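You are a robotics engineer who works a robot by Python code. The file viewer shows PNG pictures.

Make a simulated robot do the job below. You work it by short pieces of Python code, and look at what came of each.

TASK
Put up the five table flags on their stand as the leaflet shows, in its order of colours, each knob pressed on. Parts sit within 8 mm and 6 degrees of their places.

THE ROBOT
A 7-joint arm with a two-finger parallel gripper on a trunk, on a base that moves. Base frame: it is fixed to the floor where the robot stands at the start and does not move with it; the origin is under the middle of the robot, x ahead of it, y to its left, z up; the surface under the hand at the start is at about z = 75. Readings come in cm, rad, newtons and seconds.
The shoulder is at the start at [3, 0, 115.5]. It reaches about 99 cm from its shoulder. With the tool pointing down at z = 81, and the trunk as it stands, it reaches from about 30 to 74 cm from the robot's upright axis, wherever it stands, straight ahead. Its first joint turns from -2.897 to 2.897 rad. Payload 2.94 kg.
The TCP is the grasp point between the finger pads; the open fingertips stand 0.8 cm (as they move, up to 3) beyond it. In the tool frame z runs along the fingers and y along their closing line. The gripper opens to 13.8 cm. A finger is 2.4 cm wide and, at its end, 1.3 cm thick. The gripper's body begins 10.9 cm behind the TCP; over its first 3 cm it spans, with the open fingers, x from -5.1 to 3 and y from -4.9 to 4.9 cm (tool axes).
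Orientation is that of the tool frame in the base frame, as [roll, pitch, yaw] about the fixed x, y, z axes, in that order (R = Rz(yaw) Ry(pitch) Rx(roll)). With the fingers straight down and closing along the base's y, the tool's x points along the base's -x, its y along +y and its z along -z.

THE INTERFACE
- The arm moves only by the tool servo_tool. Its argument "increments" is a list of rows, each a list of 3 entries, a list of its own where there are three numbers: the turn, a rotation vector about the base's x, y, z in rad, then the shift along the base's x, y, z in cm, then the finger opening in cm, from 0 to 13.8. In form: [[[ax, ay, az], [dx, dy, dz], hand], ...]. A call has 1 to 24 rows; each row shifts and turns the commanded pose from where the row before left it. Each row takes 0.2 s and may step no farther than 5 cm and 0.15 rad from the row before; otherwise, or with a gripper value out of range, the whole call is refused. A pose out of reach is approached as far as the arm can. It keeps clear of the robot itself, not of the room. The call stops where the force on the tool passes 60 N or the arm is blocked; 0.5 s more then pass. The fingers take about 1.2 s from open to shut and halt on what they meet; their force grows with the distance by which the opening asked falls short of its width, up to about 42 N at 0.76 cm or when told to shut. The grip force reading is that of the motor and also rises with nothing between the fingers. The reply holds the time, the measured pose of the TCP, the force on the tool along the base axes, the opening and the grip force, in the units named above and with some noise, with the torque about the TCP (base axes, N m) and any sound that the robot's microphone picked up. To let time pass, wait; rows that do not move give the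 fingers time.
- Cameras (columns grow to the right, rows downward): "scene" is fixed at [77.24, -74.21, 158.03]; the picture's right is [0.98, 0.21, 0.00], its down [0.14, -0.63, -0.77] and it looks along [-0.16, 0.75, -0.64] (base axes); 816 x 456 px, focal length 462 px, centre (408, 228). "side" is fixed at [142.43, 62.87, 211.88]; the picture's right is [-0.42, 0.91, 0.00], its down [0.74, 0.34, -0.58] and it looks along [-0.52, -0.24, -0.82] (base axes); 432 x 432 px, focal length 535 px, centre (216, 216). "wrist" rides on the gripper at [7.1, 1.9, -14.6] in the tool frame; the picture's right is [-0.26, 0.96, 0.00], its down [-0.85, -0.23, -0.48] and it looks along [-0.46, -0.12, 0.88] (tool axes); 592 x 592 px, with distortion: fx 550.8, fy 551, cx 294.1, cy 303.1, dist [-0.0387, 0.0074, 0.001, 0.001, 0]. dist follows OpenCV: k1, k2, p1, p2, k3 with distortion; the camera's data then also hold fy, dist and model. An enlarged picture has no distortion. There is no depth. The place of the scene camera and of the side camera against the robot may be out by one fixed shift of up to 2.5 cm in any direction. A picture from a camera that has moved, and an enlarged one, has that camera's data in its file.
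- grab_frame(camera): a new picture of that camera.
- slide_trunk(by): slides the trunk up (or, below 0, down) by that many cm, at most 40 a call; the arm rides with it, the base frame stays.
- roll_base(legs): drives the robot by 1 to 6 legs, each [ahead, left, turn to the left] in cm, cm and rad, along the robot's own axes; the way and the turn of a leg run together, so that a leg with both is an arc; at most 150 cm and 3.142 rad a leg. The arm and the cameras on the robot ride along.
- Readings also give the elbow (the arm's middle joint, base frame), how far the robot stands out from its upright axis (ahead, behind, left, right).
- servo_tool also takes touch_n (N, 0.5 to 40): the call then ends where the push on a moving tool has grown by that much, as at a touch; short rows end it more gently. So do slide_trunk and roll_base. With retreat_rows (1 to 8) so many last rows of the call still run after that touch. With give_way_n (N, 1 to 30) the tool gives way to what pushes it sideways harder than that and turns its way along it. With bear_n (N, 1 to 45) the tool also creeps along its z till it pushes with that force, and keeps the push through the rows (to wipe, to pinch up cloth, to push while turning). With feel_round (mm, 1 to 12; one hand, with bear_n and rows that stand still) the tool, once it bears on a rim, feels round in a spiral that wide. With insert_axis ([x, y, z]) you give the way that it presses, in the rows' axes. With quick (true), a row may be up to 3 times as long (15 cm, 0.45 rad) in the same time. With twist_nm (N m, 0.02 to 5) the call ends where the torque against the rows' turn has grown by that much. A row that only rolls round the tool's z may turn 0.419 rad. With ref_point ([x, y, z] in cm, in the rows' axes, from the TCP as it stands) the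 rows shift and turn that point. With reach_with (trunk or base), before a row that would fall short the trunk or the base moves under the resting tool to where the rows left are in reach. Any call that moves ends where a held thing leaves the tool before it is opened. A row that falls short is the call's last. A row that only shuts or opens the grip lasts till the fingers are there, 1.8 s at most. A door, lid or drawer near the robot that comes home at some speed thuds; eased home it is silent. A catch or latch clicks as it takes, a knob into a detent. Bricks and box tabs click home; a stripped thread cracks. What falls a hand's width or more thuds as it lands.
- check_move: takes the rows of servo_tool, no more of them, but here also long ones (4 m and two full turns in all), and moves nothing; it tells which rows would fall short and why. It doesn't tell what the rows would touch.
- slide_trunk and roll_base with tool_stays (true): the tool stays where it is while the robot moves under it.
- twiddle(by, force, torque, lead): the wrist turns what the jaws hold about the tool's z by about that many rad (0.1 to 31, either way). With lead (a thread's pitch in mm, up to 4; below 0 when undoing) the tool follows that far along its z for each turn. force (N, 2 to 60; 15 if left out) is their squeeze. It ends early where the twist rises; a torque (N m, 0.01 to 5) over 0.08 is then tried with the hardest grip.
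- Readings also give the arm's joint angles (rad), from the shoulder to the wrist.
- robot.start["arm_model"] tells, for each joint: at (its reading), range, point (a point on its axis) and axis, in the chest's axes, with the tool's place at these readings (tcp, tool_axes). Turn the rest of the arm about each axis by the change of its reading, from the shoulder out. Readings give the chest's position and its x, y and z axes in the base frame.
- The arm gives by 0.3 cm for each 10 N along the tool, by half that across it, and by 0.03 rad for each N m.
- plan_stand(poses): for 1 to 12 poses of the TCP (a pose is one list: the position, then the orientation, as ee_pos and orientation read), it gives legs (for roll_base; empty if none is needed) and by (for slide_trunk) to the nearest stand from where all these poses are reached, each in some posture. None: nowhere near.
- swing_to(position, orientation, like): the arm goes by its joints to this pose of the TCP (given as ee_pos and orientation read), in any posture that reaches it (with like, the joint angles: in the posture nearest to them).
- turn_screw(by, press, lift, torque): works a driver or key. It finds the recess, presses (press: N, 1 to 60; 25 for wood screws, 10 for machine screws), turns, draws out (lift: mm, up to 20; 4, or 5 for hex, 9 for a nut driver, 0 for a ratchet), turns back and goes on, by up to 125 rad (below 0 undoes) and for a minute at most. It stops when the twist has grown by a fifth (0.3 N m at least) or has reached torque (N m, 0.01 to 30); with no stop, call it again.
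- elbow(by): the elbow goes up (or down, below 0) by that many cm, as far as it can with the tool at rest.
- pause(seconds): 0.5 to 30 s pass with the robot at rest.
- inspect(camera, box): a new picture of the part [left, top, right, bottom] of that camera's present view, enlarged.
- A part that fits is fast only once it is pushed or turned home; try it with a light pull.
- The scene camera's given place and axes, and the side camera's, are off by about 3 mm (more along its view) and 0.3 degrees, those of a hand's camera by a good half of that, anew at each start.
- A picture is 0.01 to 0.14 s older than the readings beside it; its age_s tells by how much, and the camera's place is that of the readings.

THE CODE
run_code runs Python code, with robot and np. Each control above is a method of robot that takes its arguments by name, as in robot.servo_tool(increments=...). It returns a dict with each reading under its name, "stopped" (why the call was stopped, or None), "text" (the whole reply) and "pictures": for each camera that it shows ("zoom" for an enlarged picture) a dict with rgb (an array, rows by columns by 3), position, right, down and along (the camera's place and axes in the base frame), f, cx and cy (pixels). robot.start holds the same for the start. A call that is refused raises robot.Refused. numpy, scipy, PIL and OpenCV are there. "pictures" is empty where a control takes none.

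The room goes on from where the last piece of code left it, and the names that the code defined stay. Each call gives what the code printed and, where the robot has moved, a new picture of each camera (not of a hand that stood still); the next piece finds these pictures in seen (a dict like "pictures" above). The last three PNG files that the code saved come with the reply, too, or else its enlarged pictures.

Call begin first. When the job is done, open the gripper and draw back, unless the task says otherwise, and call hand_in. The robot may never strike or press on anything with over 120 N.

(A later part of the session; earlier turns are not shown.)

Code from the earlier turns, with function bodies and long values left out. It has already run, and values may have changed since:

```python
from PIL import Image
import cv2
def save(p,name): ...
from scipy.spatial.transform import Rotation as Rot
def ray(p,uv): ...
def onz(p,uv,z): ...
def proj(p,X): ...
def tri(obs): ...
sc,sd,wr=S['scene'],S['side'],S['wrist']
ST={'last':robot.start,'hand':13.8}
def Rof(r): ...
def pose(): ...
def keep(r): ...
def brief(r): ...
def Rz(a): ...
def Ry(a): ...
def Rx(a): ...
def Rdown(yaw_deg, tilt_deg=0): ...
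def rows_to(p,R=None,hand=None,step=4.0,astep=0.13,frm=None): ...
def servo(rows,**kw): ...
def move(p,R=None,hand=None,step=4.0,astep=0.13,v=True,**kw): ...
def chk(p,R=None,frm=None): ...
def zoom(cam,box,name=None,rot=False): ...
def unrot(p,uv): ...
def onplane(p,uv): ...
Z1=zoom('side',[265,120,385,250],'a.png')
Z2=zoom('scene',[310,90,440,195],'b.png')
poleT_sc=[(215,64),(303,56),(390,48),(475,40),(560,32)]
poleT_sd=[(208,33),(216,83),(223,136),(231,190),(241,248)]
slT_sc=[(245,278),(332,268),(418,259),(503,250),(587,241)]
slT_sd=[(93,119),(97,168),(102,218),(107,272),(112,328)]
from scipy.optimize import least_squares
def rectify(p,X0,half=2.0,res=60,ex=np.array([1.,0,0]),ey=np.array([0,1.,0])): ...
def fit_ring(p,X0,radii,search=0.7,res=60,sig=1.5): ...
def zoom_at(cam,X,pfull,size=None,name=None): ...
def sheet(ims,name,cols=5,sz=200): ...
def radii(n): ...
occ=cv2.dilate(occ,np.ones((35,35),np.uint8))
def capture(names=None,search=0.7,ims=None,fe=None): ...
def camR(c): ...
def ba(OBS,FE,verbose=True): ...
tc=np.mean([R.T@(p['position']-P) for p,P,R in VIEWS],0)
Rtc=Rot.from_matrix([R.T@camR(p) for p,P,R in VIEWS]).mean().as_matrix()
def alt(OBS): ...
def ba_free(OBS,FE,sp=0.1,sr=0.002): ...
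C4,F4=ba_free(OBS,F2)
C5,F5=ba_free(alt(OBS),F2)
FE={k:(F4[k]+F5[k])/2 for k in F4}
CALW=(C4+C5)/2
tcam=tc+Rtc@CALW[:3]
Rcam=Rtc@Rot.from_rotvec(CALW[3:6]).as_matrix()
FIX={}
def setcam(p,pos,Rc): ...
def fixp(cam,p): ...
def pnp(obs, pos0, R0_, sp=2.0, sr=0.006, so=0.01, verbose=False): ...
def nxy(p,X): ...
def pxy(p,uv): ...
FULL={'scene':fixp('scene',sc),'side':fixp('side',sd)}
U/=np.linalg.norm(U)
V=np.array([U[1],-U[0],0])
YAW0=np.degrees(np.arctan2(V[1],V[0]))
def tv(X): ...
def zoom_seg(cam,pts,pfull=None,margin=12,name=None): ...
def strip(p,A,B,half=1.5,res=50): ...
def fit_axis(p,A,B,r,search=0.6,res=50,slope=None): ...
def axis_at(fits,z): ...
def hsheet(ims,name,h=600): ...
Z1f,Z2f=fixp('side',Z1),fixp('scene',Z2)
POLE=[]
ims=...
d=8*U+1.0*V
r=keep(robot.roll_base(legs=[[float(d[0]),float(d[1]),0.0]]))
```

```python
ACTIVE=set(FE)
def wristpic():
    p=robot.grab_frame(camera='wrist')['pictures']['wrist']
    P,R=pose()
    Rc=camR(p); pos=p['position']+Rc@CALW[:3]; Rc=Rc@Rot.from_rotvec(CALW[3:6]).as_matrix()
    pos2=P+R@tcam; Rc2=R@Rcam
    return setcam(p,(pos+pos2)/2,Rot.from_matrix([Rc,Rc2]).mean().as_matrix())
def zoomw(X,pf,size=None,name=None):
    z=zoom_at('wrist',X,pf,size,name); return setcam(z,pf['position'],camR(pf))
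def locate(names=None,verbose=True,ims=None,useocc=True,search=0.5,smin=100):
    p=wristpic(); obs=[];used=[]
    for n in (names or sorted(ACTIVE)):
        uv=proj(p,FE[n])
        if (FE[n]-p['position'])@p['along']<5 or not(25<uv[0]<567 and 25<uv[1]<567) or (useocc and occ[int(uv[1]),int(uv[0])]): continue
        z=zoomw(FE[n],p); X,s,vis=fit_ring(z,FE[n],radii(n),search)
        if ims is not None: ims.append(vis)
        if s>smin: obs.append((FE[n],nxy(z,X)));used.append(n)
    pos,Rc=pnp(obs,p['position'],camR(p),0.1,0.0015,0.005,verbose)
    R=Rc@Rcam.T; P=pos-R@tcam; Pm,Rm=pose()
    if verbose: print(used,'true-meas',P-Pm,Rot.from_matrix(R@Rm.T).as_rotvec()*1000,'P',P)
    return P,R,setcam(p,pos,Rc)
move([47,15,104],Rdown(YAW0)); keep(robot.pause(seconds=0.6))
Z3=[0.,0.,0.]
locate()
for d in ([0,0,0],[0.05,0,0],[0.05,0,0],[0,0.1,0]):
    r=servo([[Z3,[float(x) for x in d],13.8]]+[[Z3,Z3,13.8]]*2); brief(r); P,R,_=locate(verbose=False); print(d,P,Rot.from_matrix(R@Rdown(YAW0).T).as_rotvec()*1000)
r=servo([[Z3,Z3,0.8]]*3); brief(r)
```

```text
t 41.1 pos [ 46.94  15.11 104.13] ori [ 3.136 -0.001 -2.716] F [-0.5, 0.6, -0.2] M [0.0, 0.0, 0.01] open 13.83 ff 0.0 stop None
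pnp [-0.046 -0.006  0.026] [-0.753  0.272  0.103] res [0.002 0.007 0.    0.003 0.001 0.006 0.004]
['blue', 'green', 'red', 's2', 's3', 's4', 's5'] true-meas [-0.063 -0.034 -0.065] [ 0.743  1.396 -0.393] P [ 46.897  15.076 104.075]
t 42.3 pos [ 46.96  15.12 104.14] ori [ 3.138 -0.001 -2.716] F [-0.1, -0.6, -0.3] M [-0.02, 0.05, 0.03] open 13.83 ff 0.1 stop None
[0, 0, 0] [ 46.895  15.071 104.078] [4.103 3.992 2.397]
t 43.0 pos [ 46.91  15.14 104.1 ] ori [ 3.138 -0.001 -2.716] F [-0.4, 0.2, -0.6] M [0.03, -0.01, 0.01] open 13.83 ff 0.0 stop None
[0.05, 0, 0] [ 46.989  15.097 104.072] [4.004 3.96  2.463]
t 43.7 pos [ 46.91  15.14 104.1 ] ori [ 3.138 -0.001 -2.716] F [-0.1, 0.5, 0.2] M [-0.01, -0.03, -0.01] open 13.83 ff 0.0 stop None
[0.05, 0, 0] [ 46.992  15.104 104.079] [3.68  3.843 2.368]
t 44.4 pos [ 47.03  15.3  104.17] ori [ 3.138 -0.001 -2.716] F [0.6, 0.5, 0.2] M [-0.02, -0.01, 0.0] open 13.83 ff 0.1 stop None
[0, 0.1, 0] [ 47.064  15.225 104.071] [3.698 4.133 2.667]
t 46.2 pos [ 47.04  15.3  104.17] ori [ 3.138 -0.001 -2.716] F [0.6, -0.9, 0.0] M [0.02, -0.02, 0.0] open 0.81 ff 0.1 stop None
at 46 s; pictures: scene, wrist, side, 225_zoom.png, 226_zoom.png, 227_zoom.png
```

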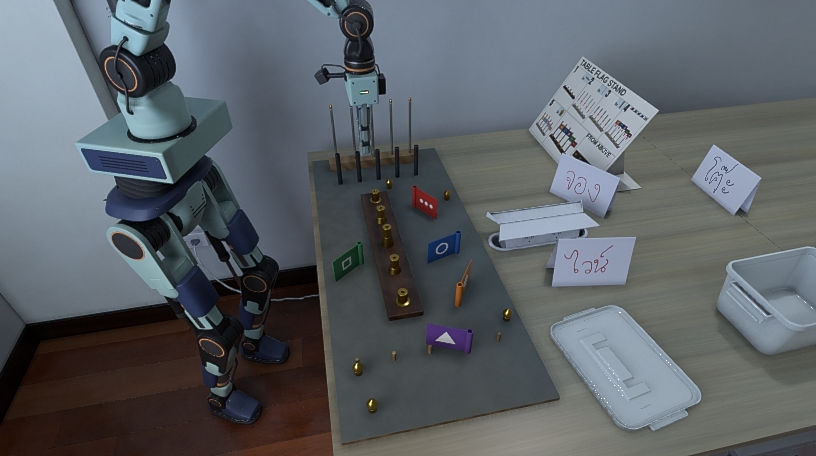

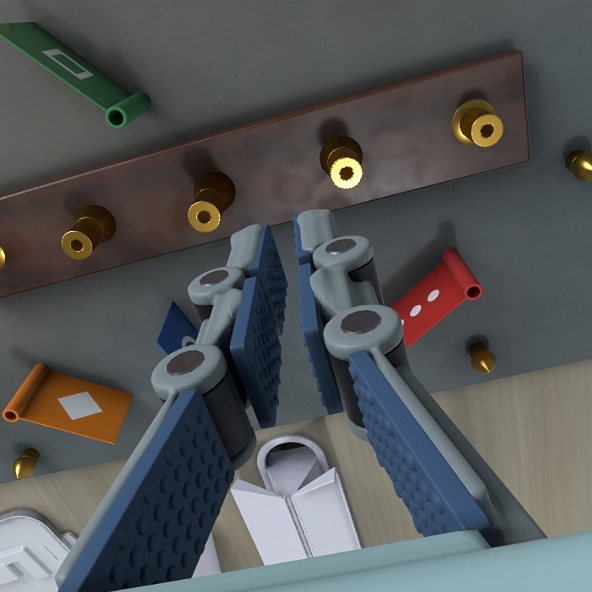

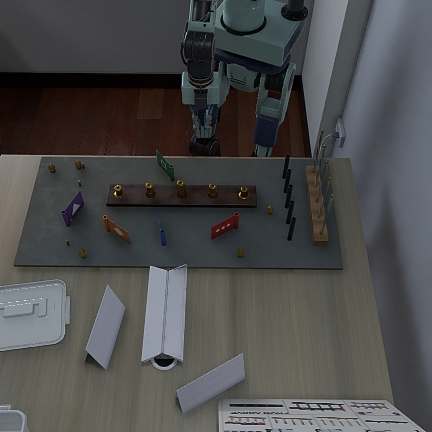

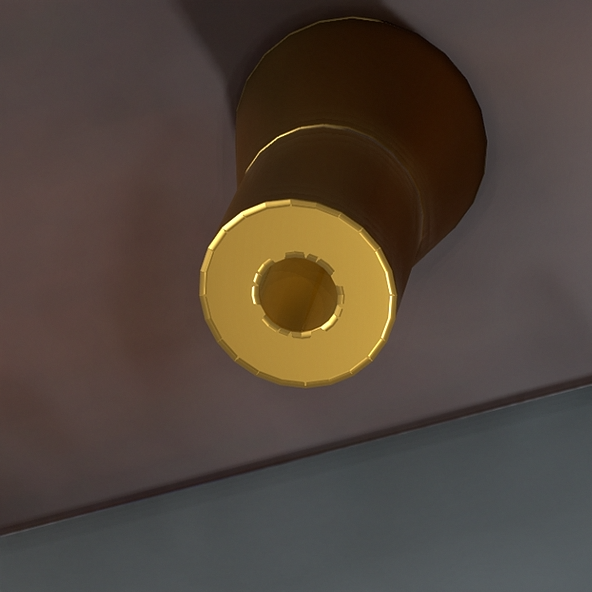

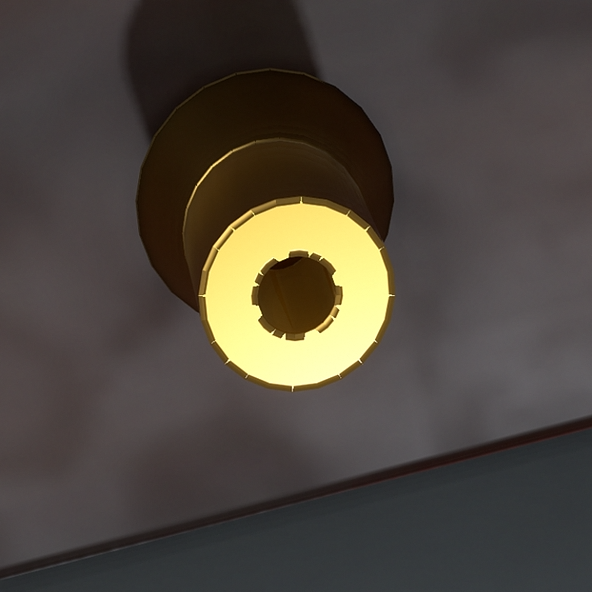

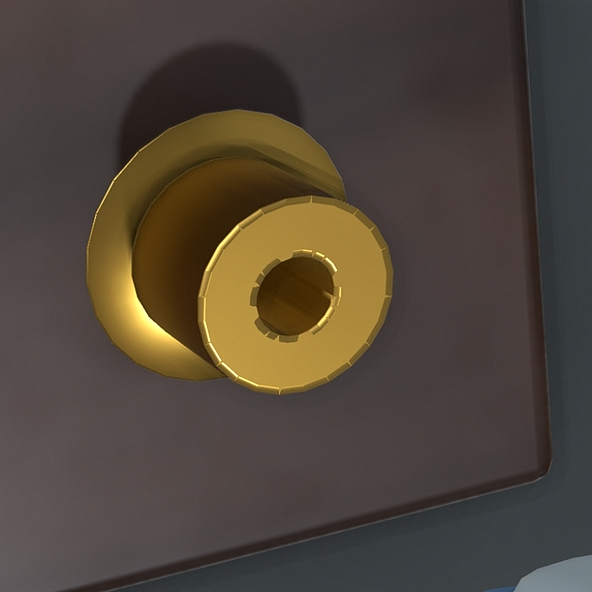

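```python
P,R,pw=locate(names=['s2','s3','s4','s5','green','red','orange'],useocc=False)
def draw(p,pts,name,labels=None):
    im=p['rgb'].copy()
    for i,uv in enumerate(np.atleast_2d(proj(p,np.array(pts)))):
        cv2.circle(im,(int(round(uv[0])),int(round(uv[1]))),2,(255,0,0),-1)
        if labels: cv2.putText(im,str(labels[i]),(int(uv[0])+4,int(uv[1])+4),0,0.4,(255,255,0),1)
    Image.fromarray(im).save(name)
zs=[-10,-8,-6,-4,-2,0,1,2,3]
pts=[P+R@[0,0,z] for z in zs]
Za=zoom_seg('scene',pts); draw(Za,pts,'a.png',zs)
Zb=zoom_seg('side',pts); draw(Zb,pts,'b.png',zs)
Zc=zoomw(P+R@[0,0,0],pw,260); draw(Zc,[P+R@[1.2,0,z] for z in zs],'c.png',zs)
```

```text
pnp [0.061 0.011 0.026] [-0.153  0.596  0.311] res [0.003 0.001 0.01  0.002 0.005 0.002]
['s2', 's3', 's4', 's5', 'green', 'red'] true-meas [ 0.037 -0.068 -0.098] [ 0.64   1.799 -0.367] P [ 47.077  15.232 104.072]
at 46 s; pictures: a.png, b.png, c.png
```

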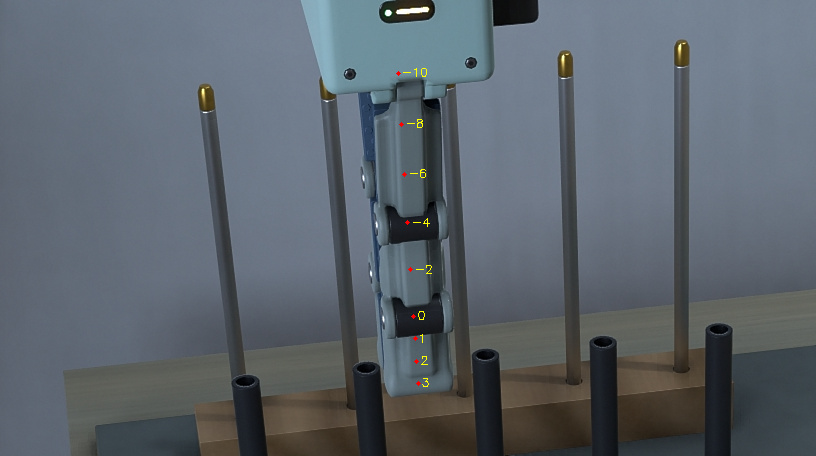

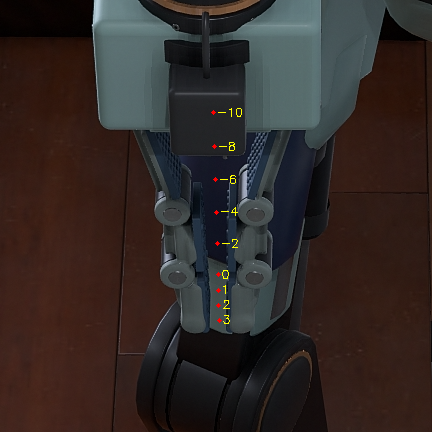

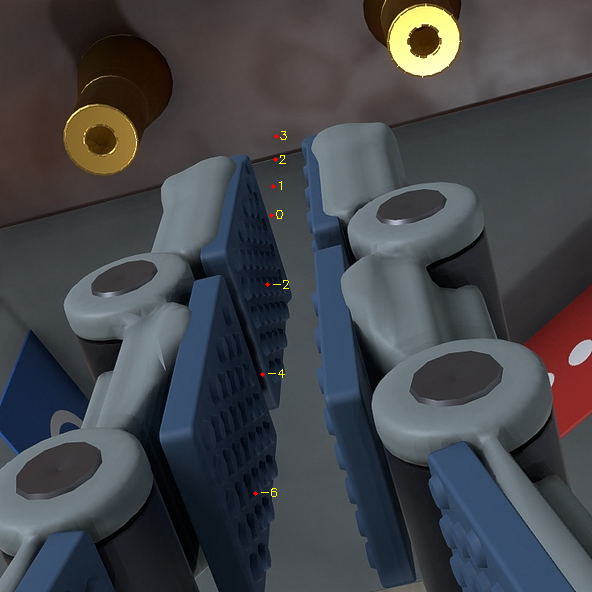

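```python
def est():
    p=wristpic(); R=camR(p)@Rcam.T; return p['position']-R@tcam,R
def nudge(dp,rv=Z3,hand=None,wait=2,**kw):
    h=float(ST['hand'] if hand is None else hand)
    n=max(1,int(np.ceil(np.linalg.norm(dp)/2.5)),int(np.ceil(np.linalg.norm(rv)/0.1)))
    return servo([[[float(x)/n for x in rv],[float(x)/n for x in dp],h]]*n+[[Z3,Z3,h]]*wait,**kw)
def settle(p,R,tol=0.08,atol=0.003,n=3,loc=est,v=True):
    for i in range(n+1):
        P,Rm=loc()[:2]; dp=np.array(p)-P; rv=Rot.from_matrix(R@Rm.T).as_rotvec()
        if (np.linalg.norm(dp)<tol and np.linalg.norm(rv)<atol) or i==n: break
        if np.linalg.norm(dp)>1.5: print('FAR OFF',dp); break
        r=nudge(dp,rv)
        if r['stopped']: break
    if v: print('settled',i,'err',-dp,-rv*1000)
def goto(p,R=None,hand=None,step=3.0,astep=0.1,**kw):
    if R is None: R=pose()[1]
    rows=rows_to(p,R,hand,step,astep); rows+=[[Z3,Z3,rows[-1][2]]]*2
    r=servo(rows)
    if r['stopped']: brief(r); raise RuntimeError('stopped')
    settle(p,R,**kw); return ST['last']
def grip(w,wait=2):
    r=servo([[Z3,Z3,float(w)]]*(1+wait)); brief(r); return r
def meanF(t=0.6):
    r=keep(robot.pause(seconds=t)); return np.array(r['force']),np.array(r['moment'])
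RD=Rdown(YAW0)
def at(X,z): return np.array([X[0],X[1],z],float)
print(chk(at(POLE[4],107),RD))
move([40,30,107],RD,hand=3.5)
goto(at(POLE[0],102.5),RD)
P,R,pw=locate()
```

```text
every row is in reach
t 47.7 pos [ 39.89  29.86 106.7 ] ori [-3.139  0.    -2.717] F [-1.0, 1.3, 0.3] M [0.01, -0.01, 0.01] open 3.47 ff 0.1 stop None
settled 3 err [-0.019  0.076 -0.023] [ 5.418 -1.389  0.791]
pnp [ 0.015 -0.029  0.014] [-0.381  0.222  0.306] res [0.001 0.003 0.003]
['l0', 'l3', 'l4'] true-meas [0.129 0.054 0.069] [-1.705  0.182 -0.89 ] P [ 27.379  44.994 102.489]
at 52 s; pictures: scene, wrist, side, 253_zoom.png, 254_zoom.png, 255_zoom.png
```

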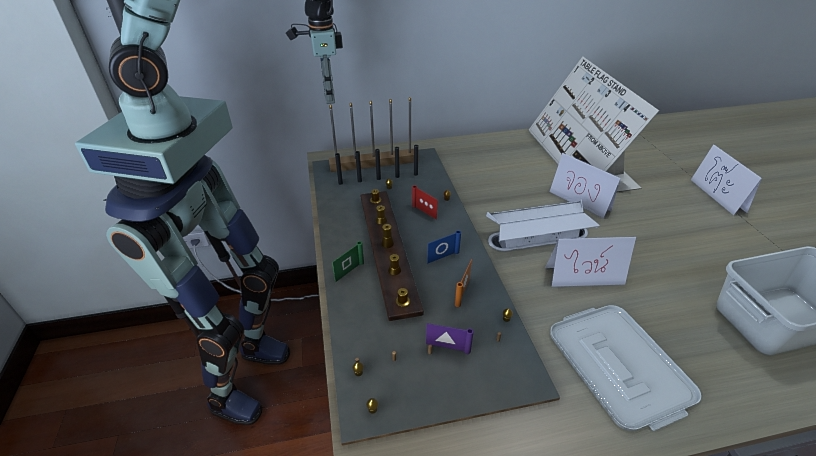

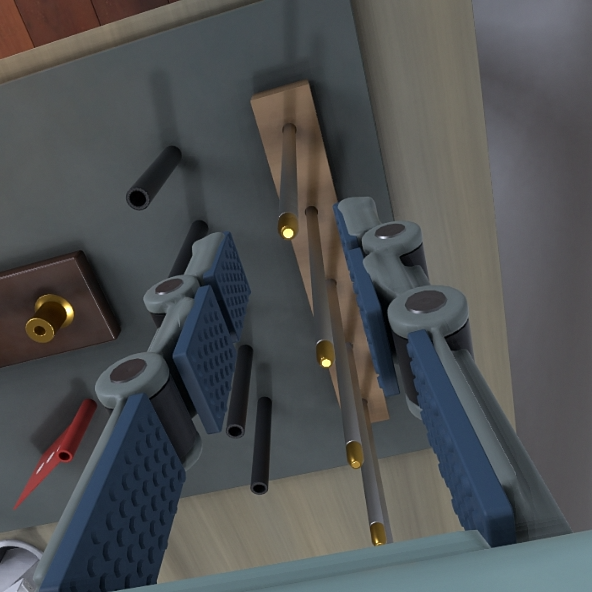

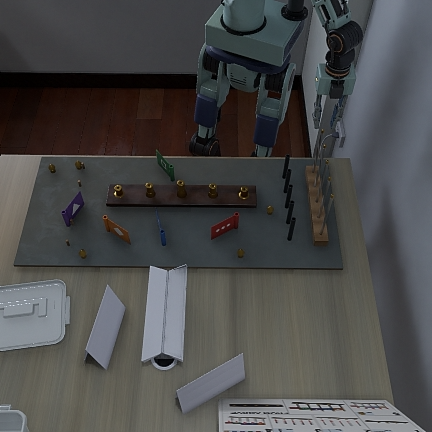

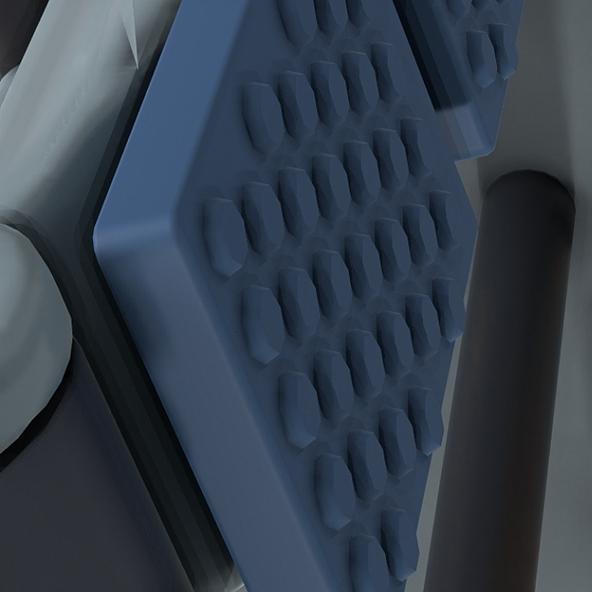

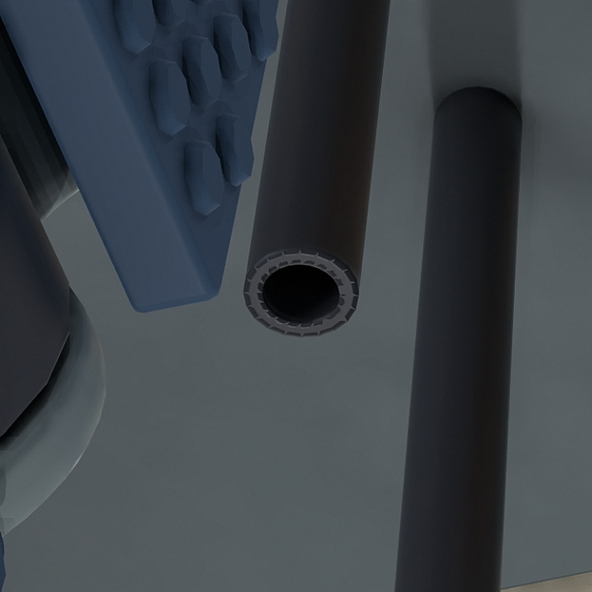

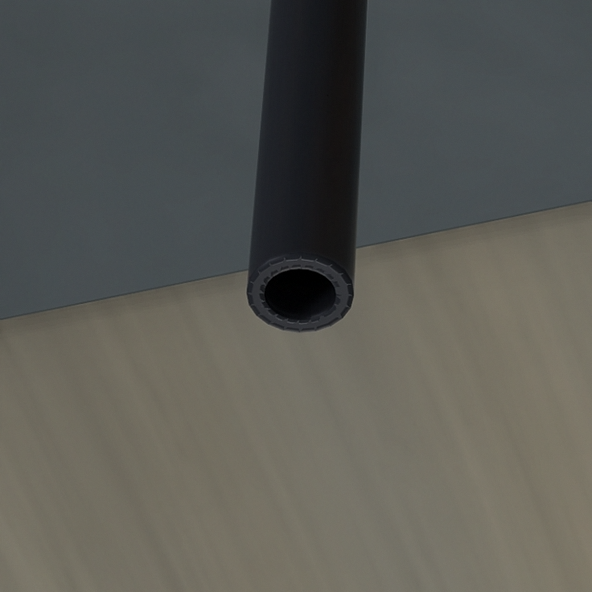

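```python
def settle(p,R,tol=0.08,atol=0.003,n=3,loc=est,v=True,gain=0.8):
    for i in range(n+1):
        P,Rm=loc()[:2]; dp=np.array(p)-P; rv=Rot.from_matrix(R@Rm.T).as_rotvec()
        if v>1: print('  ',i,-dp,-rv*1000)
        if (np.linalg.norm(dp)<tol and np.linalg.norm(rv)<atol) or i==n: break
        if np.linalg.norm(dp)>1.5: print('FAR OFF',dp); break
        r=nudge(dp*gain,rv*gain)
        if r['stopped']: break
    if v: print('settled',i,'err',-dp,-rv*1000)
goto(at(POLE[0],94),RD,step=1.5,v=2)
print(meanF())
pw=wristpic(); Zc=zoomw(at(POLE[0],93),pw,200); draw(Zc,[at(POLE[0],z) for z in (98,96,94,92,90)],'c.png')
```

```text
0 [0.305 0.065 0.259] [-5.121 -1.578 -7.139]
   1 [-0.014 -0.043 -0.054] [-5.886 -1.063  1.072]
   2 [-0.035  0.125 -0.026] [2.352 0.815 1.805]
   3 [-0.054 -0.135  0.029] [1.881 1.376 1.972]
settled 3 err [-0.054 -0.135  0.029] [1.881 1.376 1.972]
(array([-0.3, -0.3,  0.5]), array([0.  , 0.01, 0.  ]))
at 56 s; pictures: scene, wrist, side, c.png
```

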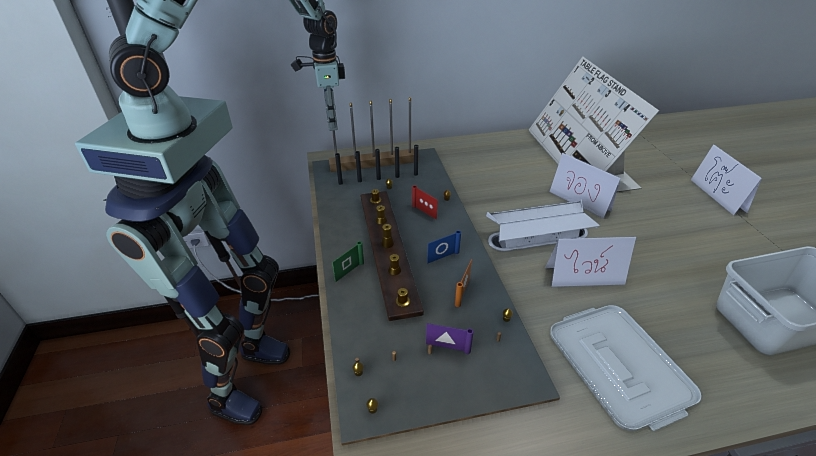

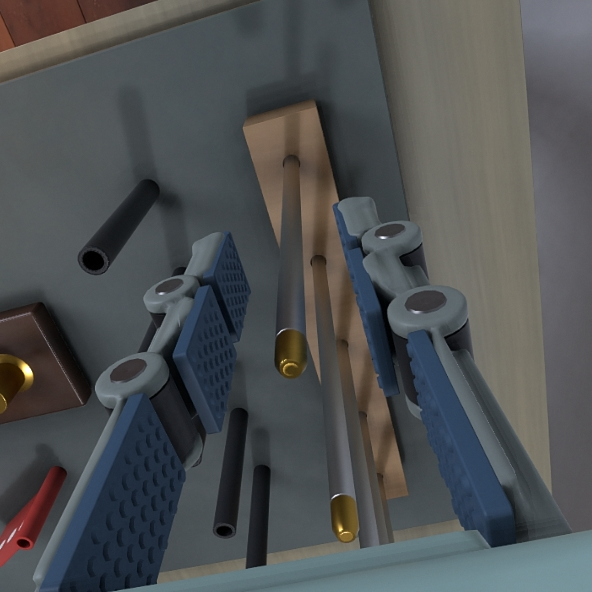

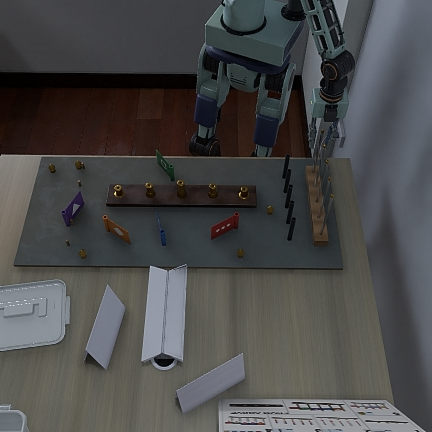

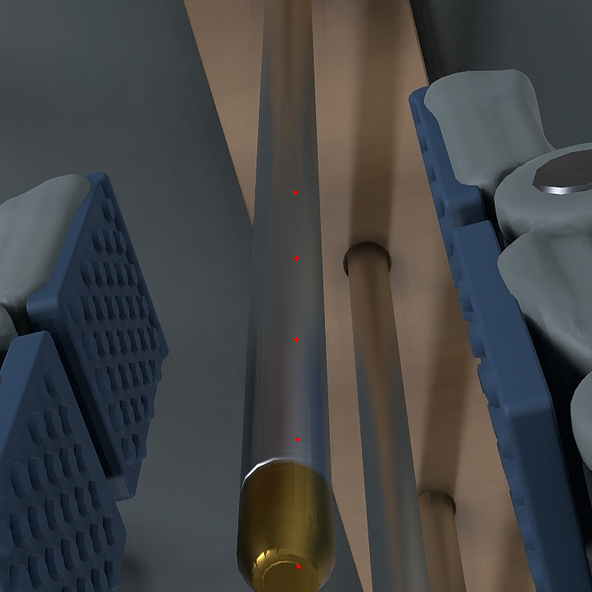

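```python
grip(1.4,0); grip(0.3)
print(meanF())
r=servo([[Z3,[0,0,0.5],0.3]]*8,touch_n=6); brief(r); print(r['text'])
```

```text
t 56.9 pos [27.38 44.86 94.  ] ori [ 3.139  0.    -2.717] F [-0.6, -0.2, 0.9] M [-0.01, 0.03, -0.02] open 1.4 ff 0.2 stop None
t 58.1 pos [27.38 44.86 93.99] ori [ 3.139  0.    -2.717] F [0.4, -0.4, 0.0] M [-0.02, -0.02, 0.0] open 0.81 ff 19.7 stop None
(array([-0.3,  0. , -0.3]), array([0.02, 0.01, 0.01]))
t 60.8 pos [27.27 44.71 97.85] ori [ 3.139  0.    -2.717] F [-0.9, -0.1, 0.0] M [-0.03, 0.02, -0.05] open 0.81 ff 19.4 stop None
t: 60.8
ee_pos: [27.27, 44.71, 97.85]
orientation: [3.139, 0.0, -2.717]
force: [-0.9, -0.1, 0.0]
moment: [-0.03, 0.02, -0.05]
opening: 0.81
finger_force: 19.4
joint angles: [-0.675, 0.559, 0.335, 1.943, -0.276, 0.682, 0.752]
elbow: [16.78, 22.06, 150.09]
joints allow a turn about the tool's z of: [3.316, -4.363]
trunk travel left (down, up): [-43.4, 2.0]
robot x, y, heading: [-2.15, 7.9, 0.001]
stands out: [34.9, 28.3, 42.6, 28.3]
chest position: [-2.38, 7.85, 121.38]
chest axes: [[1.0, -0.0014, -0.0001], [0.0014, 1.0, -0.0001], [0.0001, 0.0001, 1.0]]
at 61 s; pictures: scene, wrist, side
```

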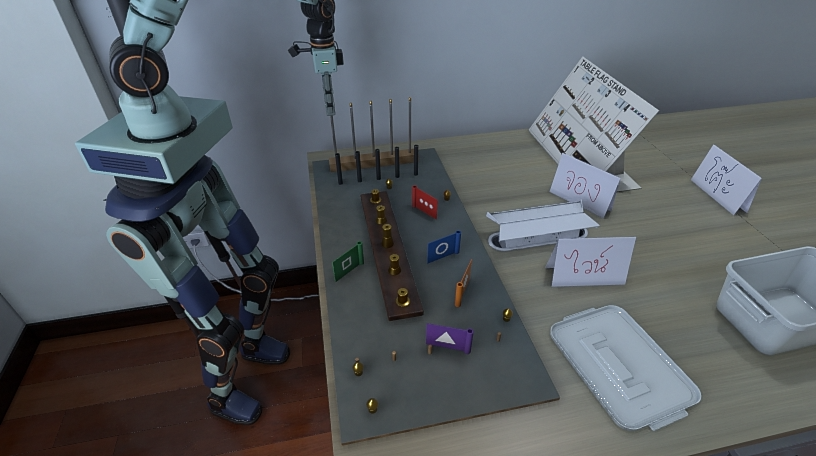

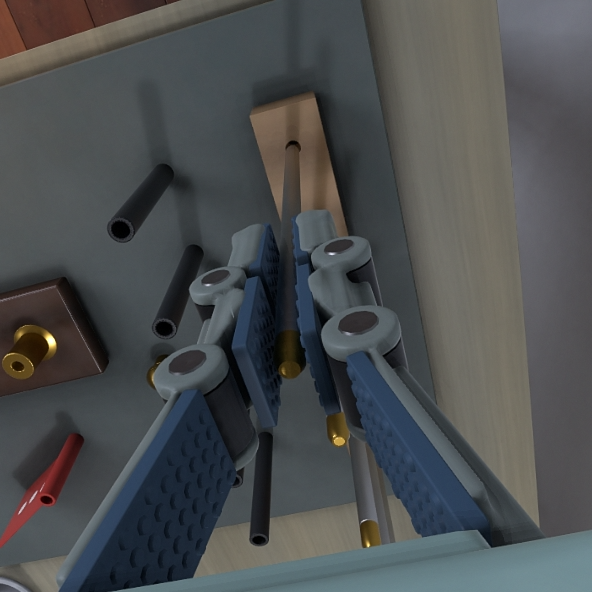

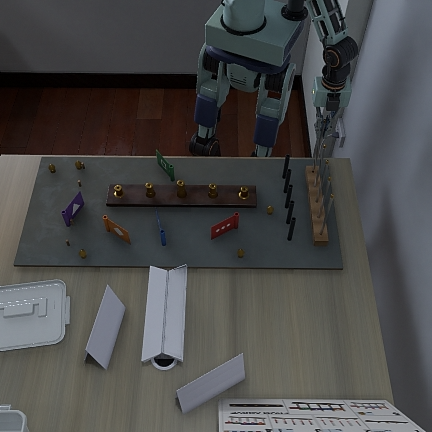

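```python
move(at(POLE[0],107.5),RD,step=2.5)
move(at(FE['s1'],107.5),RD,step=3.5)
goto(at(FE['s1'],102),RD,step=2,v=2)
P,R=est()
pts=[P+R@[0,0,z] for z in (4,8,12,16,17,18,19)]+[FE['s1']]
Za=zoom_seg('scene',pts); draw(Za,pts,'a.png',[4,8,12,16,17,18,19,'s'])
Zb=zoom_seg('side',pts); draw(Zb,pts,'b.png',[4,8,12,16,17,18,19,'s'])
pw=wristpic(); Zc=zoomw(P+R@[0,0,18],pw); draw(Zc,pts,'c.png',[4,8,12,16,17,18,19,'s'])
```

```text
t 62.1 pos [ 27.43  45.11 107.52] ori [ 3.139  0.002 -2.717] F [0.4, 0.4, 0.1] M [0.01, 0.0, -0.01] open 0.81 ff 19.8 stop None
t 66.2 pos [ 60.84  -7.66 107.57] ori [-3.141 -0.001 -2.723] F [-0.2, 0.2, 0.3] M [-0.04, -0.01, 0.03] open 0.81 ff 19.5 stop None
   0 [-0.005 -0.07   0.119] [-4.353 -1.953 -7.451]
   1 [ 0.016  0.066 -0.128] [-6.347 -2.059  1.872]
   2 [ 0.026 -0.12   0.073] [6.448 0.631 2.626]
   3 [-0.046  0.067 -0.023] [6.301 0.704 2.711]
settled 3 err [-0.046  0.067 -0.023] [6.301 0.704 2.711]
at 69 s; pictures: scene, wrist, side, a.png, b.png, c.png
```

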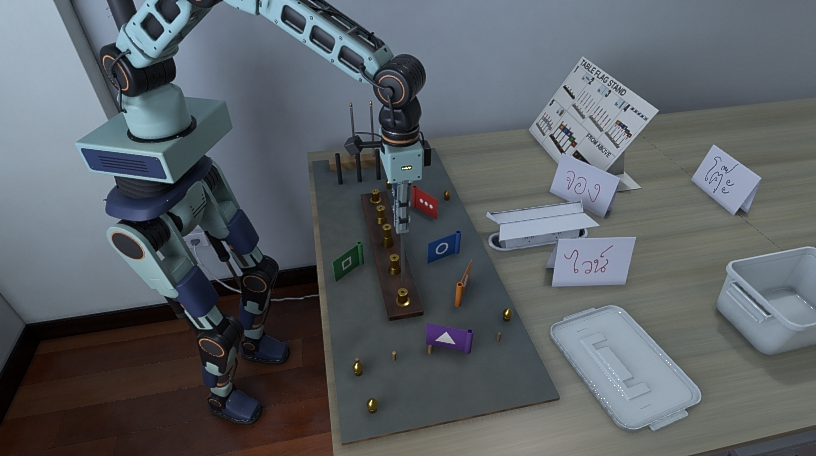

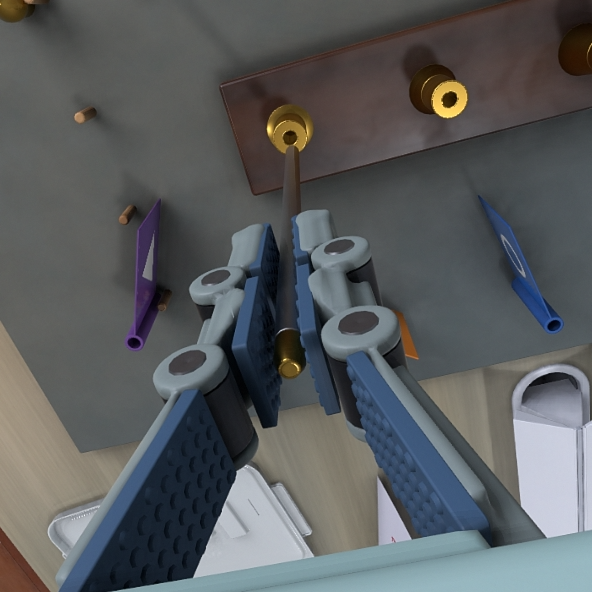

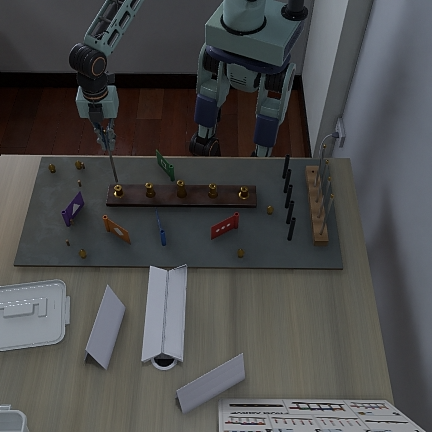

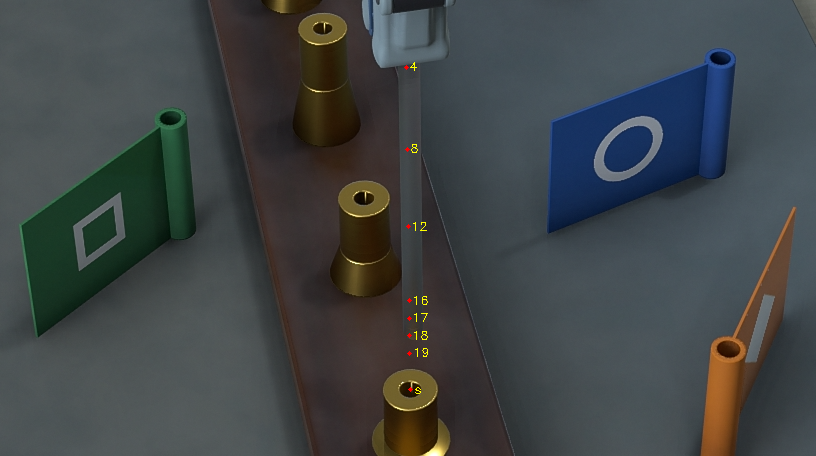

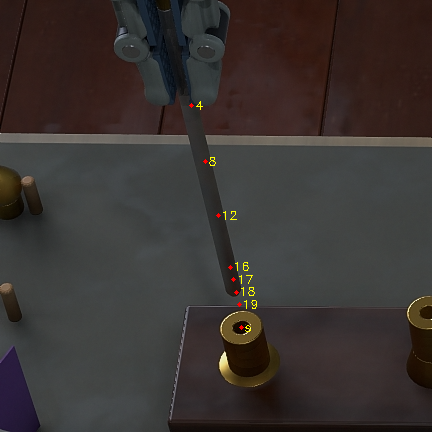

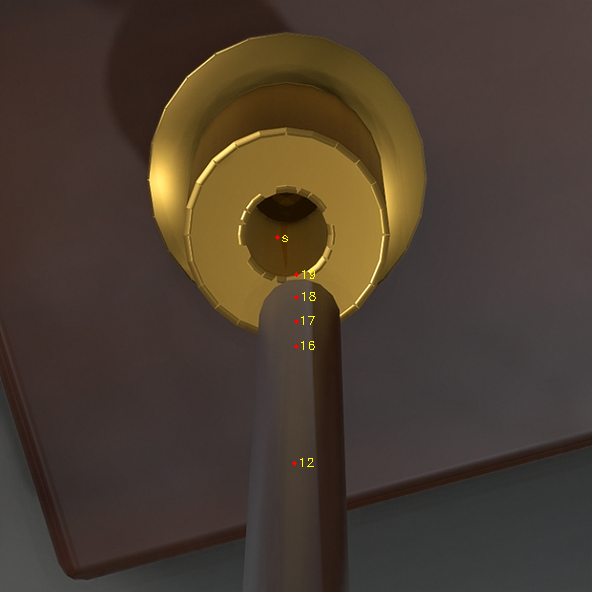

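```python
def held_axis(z1,z2,r,search=0.5,ims=None,off=(0,0),slope=None,cams=('scene','side')):
    P,R=est(); A=P+R@[off[0],off[1],z1];B=P+R@[off[0],off[1],z2]
    fs=[fit_axis(zoom_seg(c,[A,B]),A,B,r,search,slope=slope) for c in cams]
    if ims is not None: ims+=[f['vis'] for f in fs]
    return fs,P,R
def tilt_of(fs):
    a=axis_at(fs,100)-axis_at(fs,90); return a[:2]/10
def align_pole(S,gaps,L=18.0,tol=0.035,ims=None,maxit=8):
    k=0
    for it in range(maxit):
        fs,P,R=held_axis(6,L-0.8,0.395,ims=ims)
        gap=P[2]-L-S[2]; e=axis_at(fs,P[2]-L)[:2]-S[:2]
        print(f'gap {gap:.2f} err',e,'tilt',tilt_of(fs)*1000,'r',[round(float(f['r']),3) for f in fs],'s',[round(float(f['s']),2) for f in fs])
        if np.linalg.norm(e)>0.7: raise RuntimeError('far off')
        if k>=len(gaps) and np.linalg.norm(e)<tol: return True
        dz=gaps[k]-gap if k<len(gaps) else 0.0
        g=1.0 if k<len(gaps) else 0.8
        k+=1
        r=nudge([-g*e[0],-g*e[1],dz])
        if r['stopped']: raise RuntimeError('stopped')
    return False
ims=[]
align_pole(FE['s1'],[1.5,0.6],ims=ims)
hsheet(ims[-4:],'a.png')
P,R=est(); pw=wristpic(); Zc=zoomw(P+R@[0,0,18],pw,name='c.png')
Zb=zoom_seg('scene',[FE['s1']],name='b.png')
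```

```text
gap 2.92 err [0.092 0.166] tilt [-1.291 -8.052] r [0.399, 0.39] s [2.1, 2.58]
gap 1.52 err [ 0.081 -0.076] tilt [-1.599  1.064] r [0.398, 0.393] s [2.07, 2.55]
gap 0.65 err [-0.068 -0.009] tilt [0.264 2.528] r [0.4, 0.39] s [2.04, 2.61]
gap 0.72 err [0.063 0.008] tilt [-1.105  3.388] r [0.4, 0.39] s [1.97, 2.57]
gap 0.71 err [0.049 0.014] tilt [-0.498  1.082] r [0.4, 0.392] s [1.98, 2.57]
gap 0.63 err [-0.064 -0.007] tilt [0.488 1.831] r [0.4, 0.39] s [1.97, 2.61]
gap 0.64 err [-0.034  0.009] tilt [-1.345  0.309] r [0.398, 0.39] s [1.98, 2.61]
at 74 s; pictures: scene, wrist, side, a.png, c.png, b.png
```

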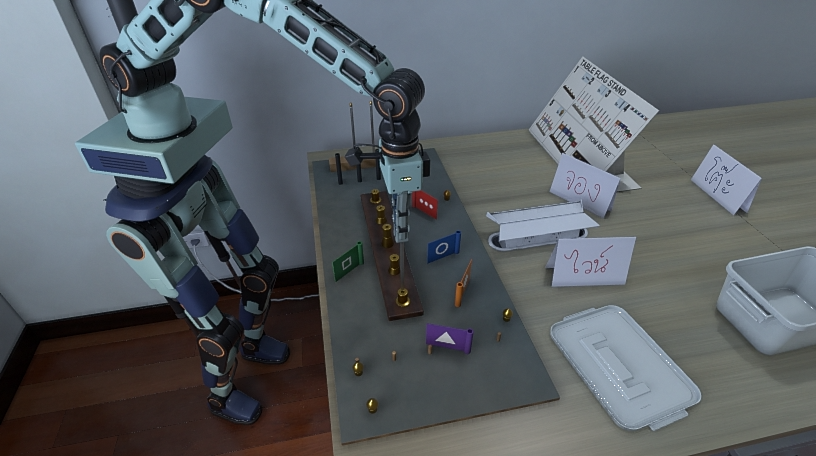

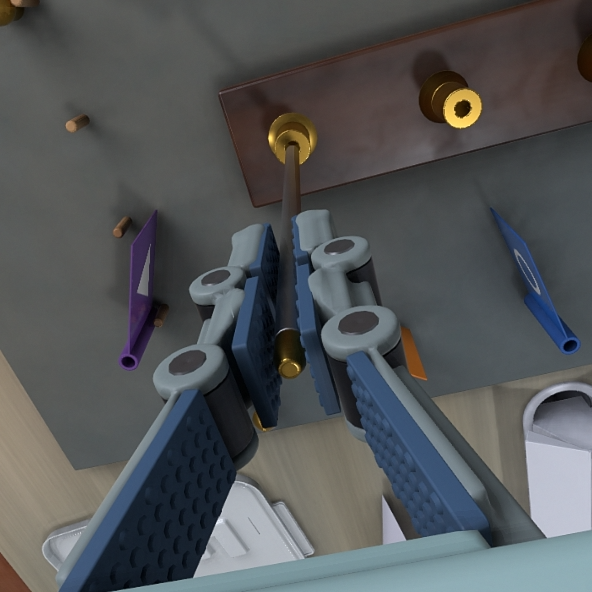

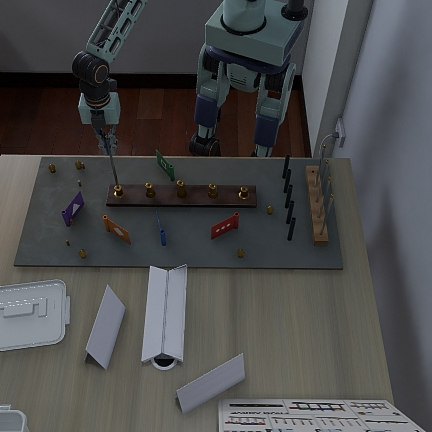

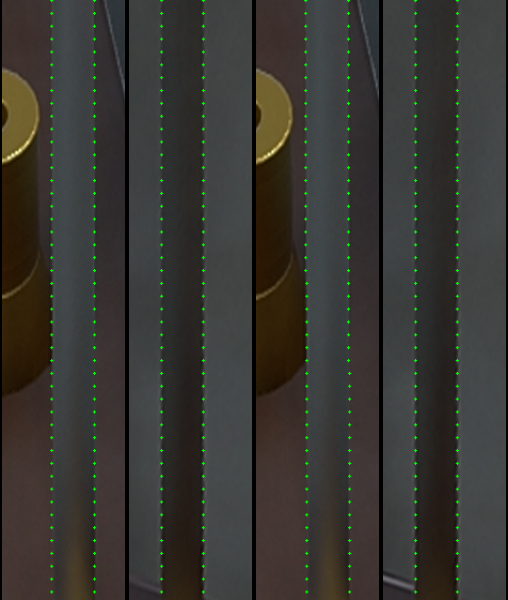

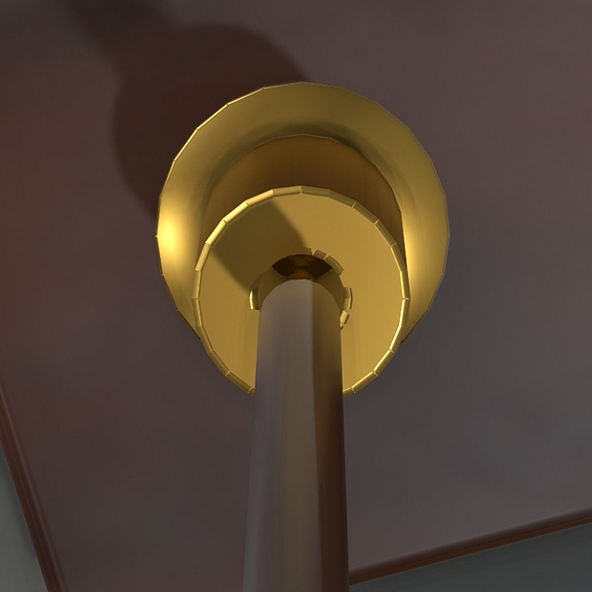

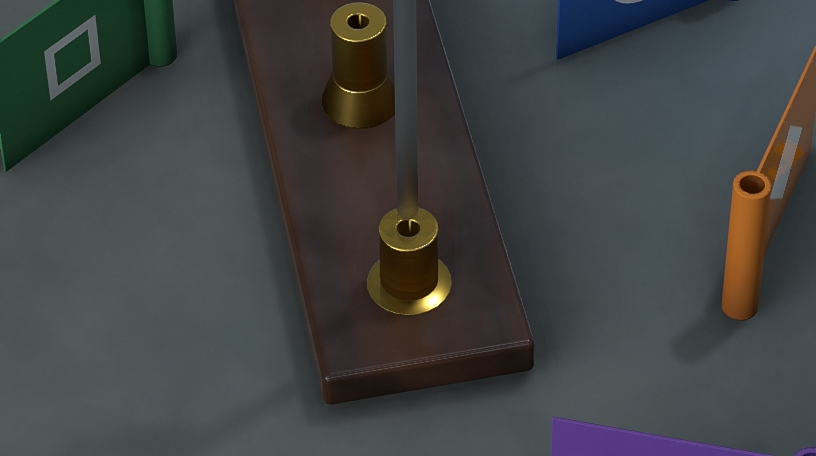

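```python
def down(d,step=0.15,touch=4,**kw):
    n=int(np.ceil(d/step)); r=servo([[Z3,[0,0,-d/n],float(ST['hand'])]]*n,touch_n=touch,**kw); brief(r); return r
r=down(1.8); print('depth',FE['s1'][2]-(r['ee_pos'][2]-18))
if not r['stopped']:
    r=down(3.0); print('depth',FE['s1'][2]-(r['ee_pos'][2]-18))
print(r['text']); print(meanF())
Zb=zoom_seg('scene',[FE['s1']],name='b.png')
```

```text
t 76.5 pos [60.66 -7.7  97.91] ori [-3.139 -0.002 -2.716] F [-0.7, 0.6, -0.5] M [0.02, -0.01, -0.04] open 0.81 ff 19.6 stop None
depth 1.1470369687949358
STOPPED: stopped in row 14: the force on the tool changed by as much as was asked; the commanded pose now lies on the row's line, as far along as the tool got
t 79.9 pos [60.73 -7.63 96.2 ] ori [-3.139 -0.002 -2.714] F [-0.5, -0.4, 0.3] M [-0.03, -0.02, 0.0] open 0.81 ff 20.3 stop stopped in row 14: the force on the tool changed by as much as was asked; the commanded pose now lies on the row's line, as far along as the tool got
depth 2.8570369687949295
t: 79.9
ee_pos: [60.73, -7.63, 96.2]
orientation: [-3.139, -0.002, -2.714]
force: [-0.5, -0.4, 0.3]
moment: [-0.03, -0.02, 0.0]
opening: 0.81
finger_force: 20.3
joint angles: [0.33, 0.941, 0.147, 1.227, -0.145, 0.984, -0.588]
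elbow: [30.22, -1.91, 140.04]
joints allow a turn about the tool's z of: [4.189, -2.793]
trunk travel left (down, up): [-43.4, 1.9]
robot x, y, heading: [-2.15, 7.9, 0.001]
stands out: [68.4, 28.3, 28.3, 28.3]
chest position: [-2.39, 7.84, 121.41]
chest axes: [[1.0, -0.0014, 0.0], [0.0014, 1.0, 0.0], [0.0, 0.0, 1.0]]
stopped in row 14: the force on the tool changed by as much as was asked; the commanded pose now lies on the row's line, as far along as the tool got
(array([ 0.8, -0.3, -0.8]), array([0.02, 0.01, 0.  ]))
at 80 s; pictures: scene, wrist, side, b.png
```

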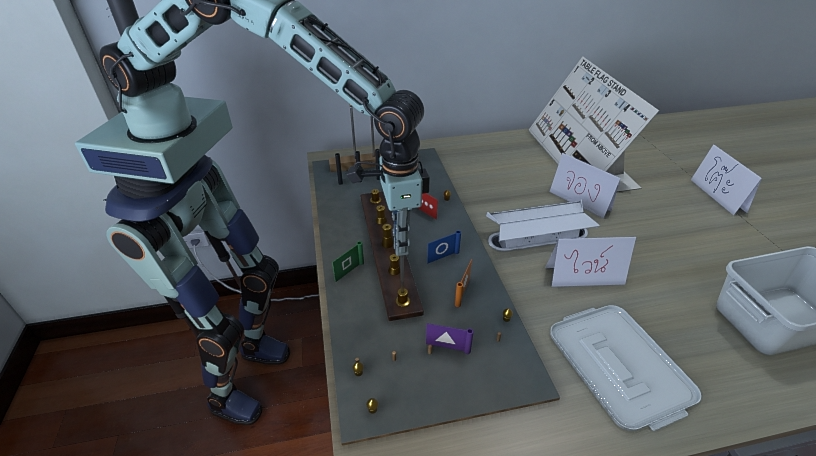

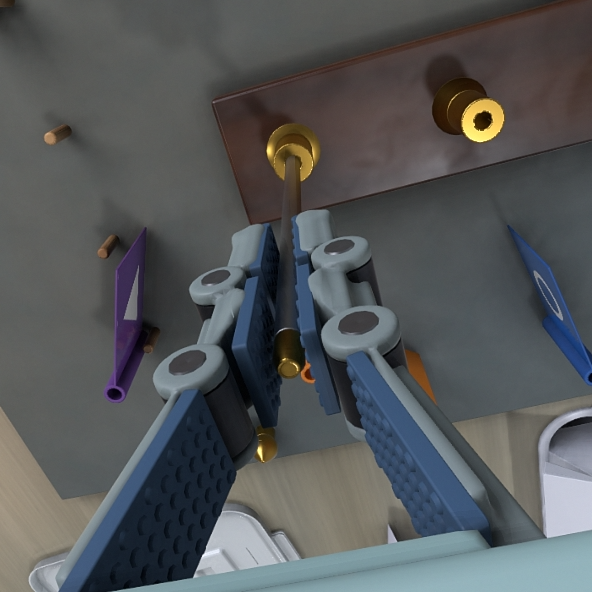

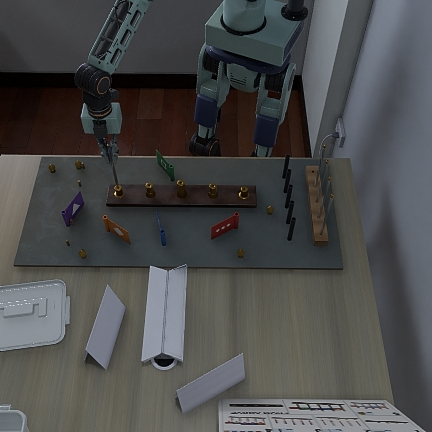

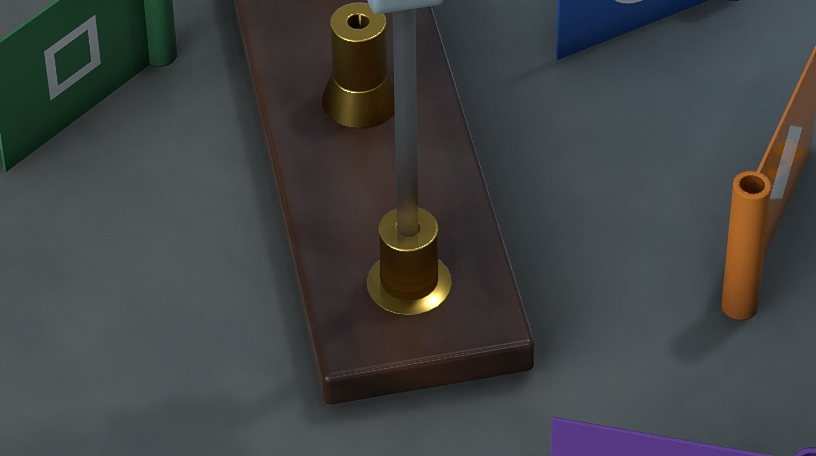

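```python
for i in range(5):
    r=nudge([0,0,-0.1]); print(r['ee_pos'],r['force'],r['text'].split('\n')[-1][:80])
    if r['force'][2]>9: break
print(meanF())
```

```text
[60.73, -7.54, 96.09] [-0.6, 0.6, 2.0] chest axes: [[1.0, -0.0014, 0.0002], [0.0014, 1.0, -0.0001], [-0.0002, 0.0001, 1
[60.76, -7.59, 96.17] [-0.7, -0.8, 5.0] chest axes: [[1.0, -0.0014, 0.0005], [0.0014, 1.0, -0.0001], [-0.0005, 0.0001, 1
[60.76, -7.6, 96.17] [0.0, -0.2, 6.1] chest axes: [[1.0, -0.0014, 0.0006], [0.0014, 1.0, -0.0002], [-0.0006, 0.0002, 1
[60.77, -7.6, 96.17] [0.0, 0.2, 8.0] chest axes: [[1.0, -0.0014, 0.0008], [0.0014, 1.0, -0.0002], [-0.0008, 0.0002, 1
[60.78, -7.6, 96.17] [-0.8, -0.4, 8.0] chest axes: [[1.0, -0.0014, 0.0008], [0.0014, 1.0, -0.0002], [-0.0008, 0.0002, 1
(array([-0.3,  0.4,  7.5]), array([ 0.05, -0.02, -0.03]))
at 85 s; pictures: scene, wrist, side
```

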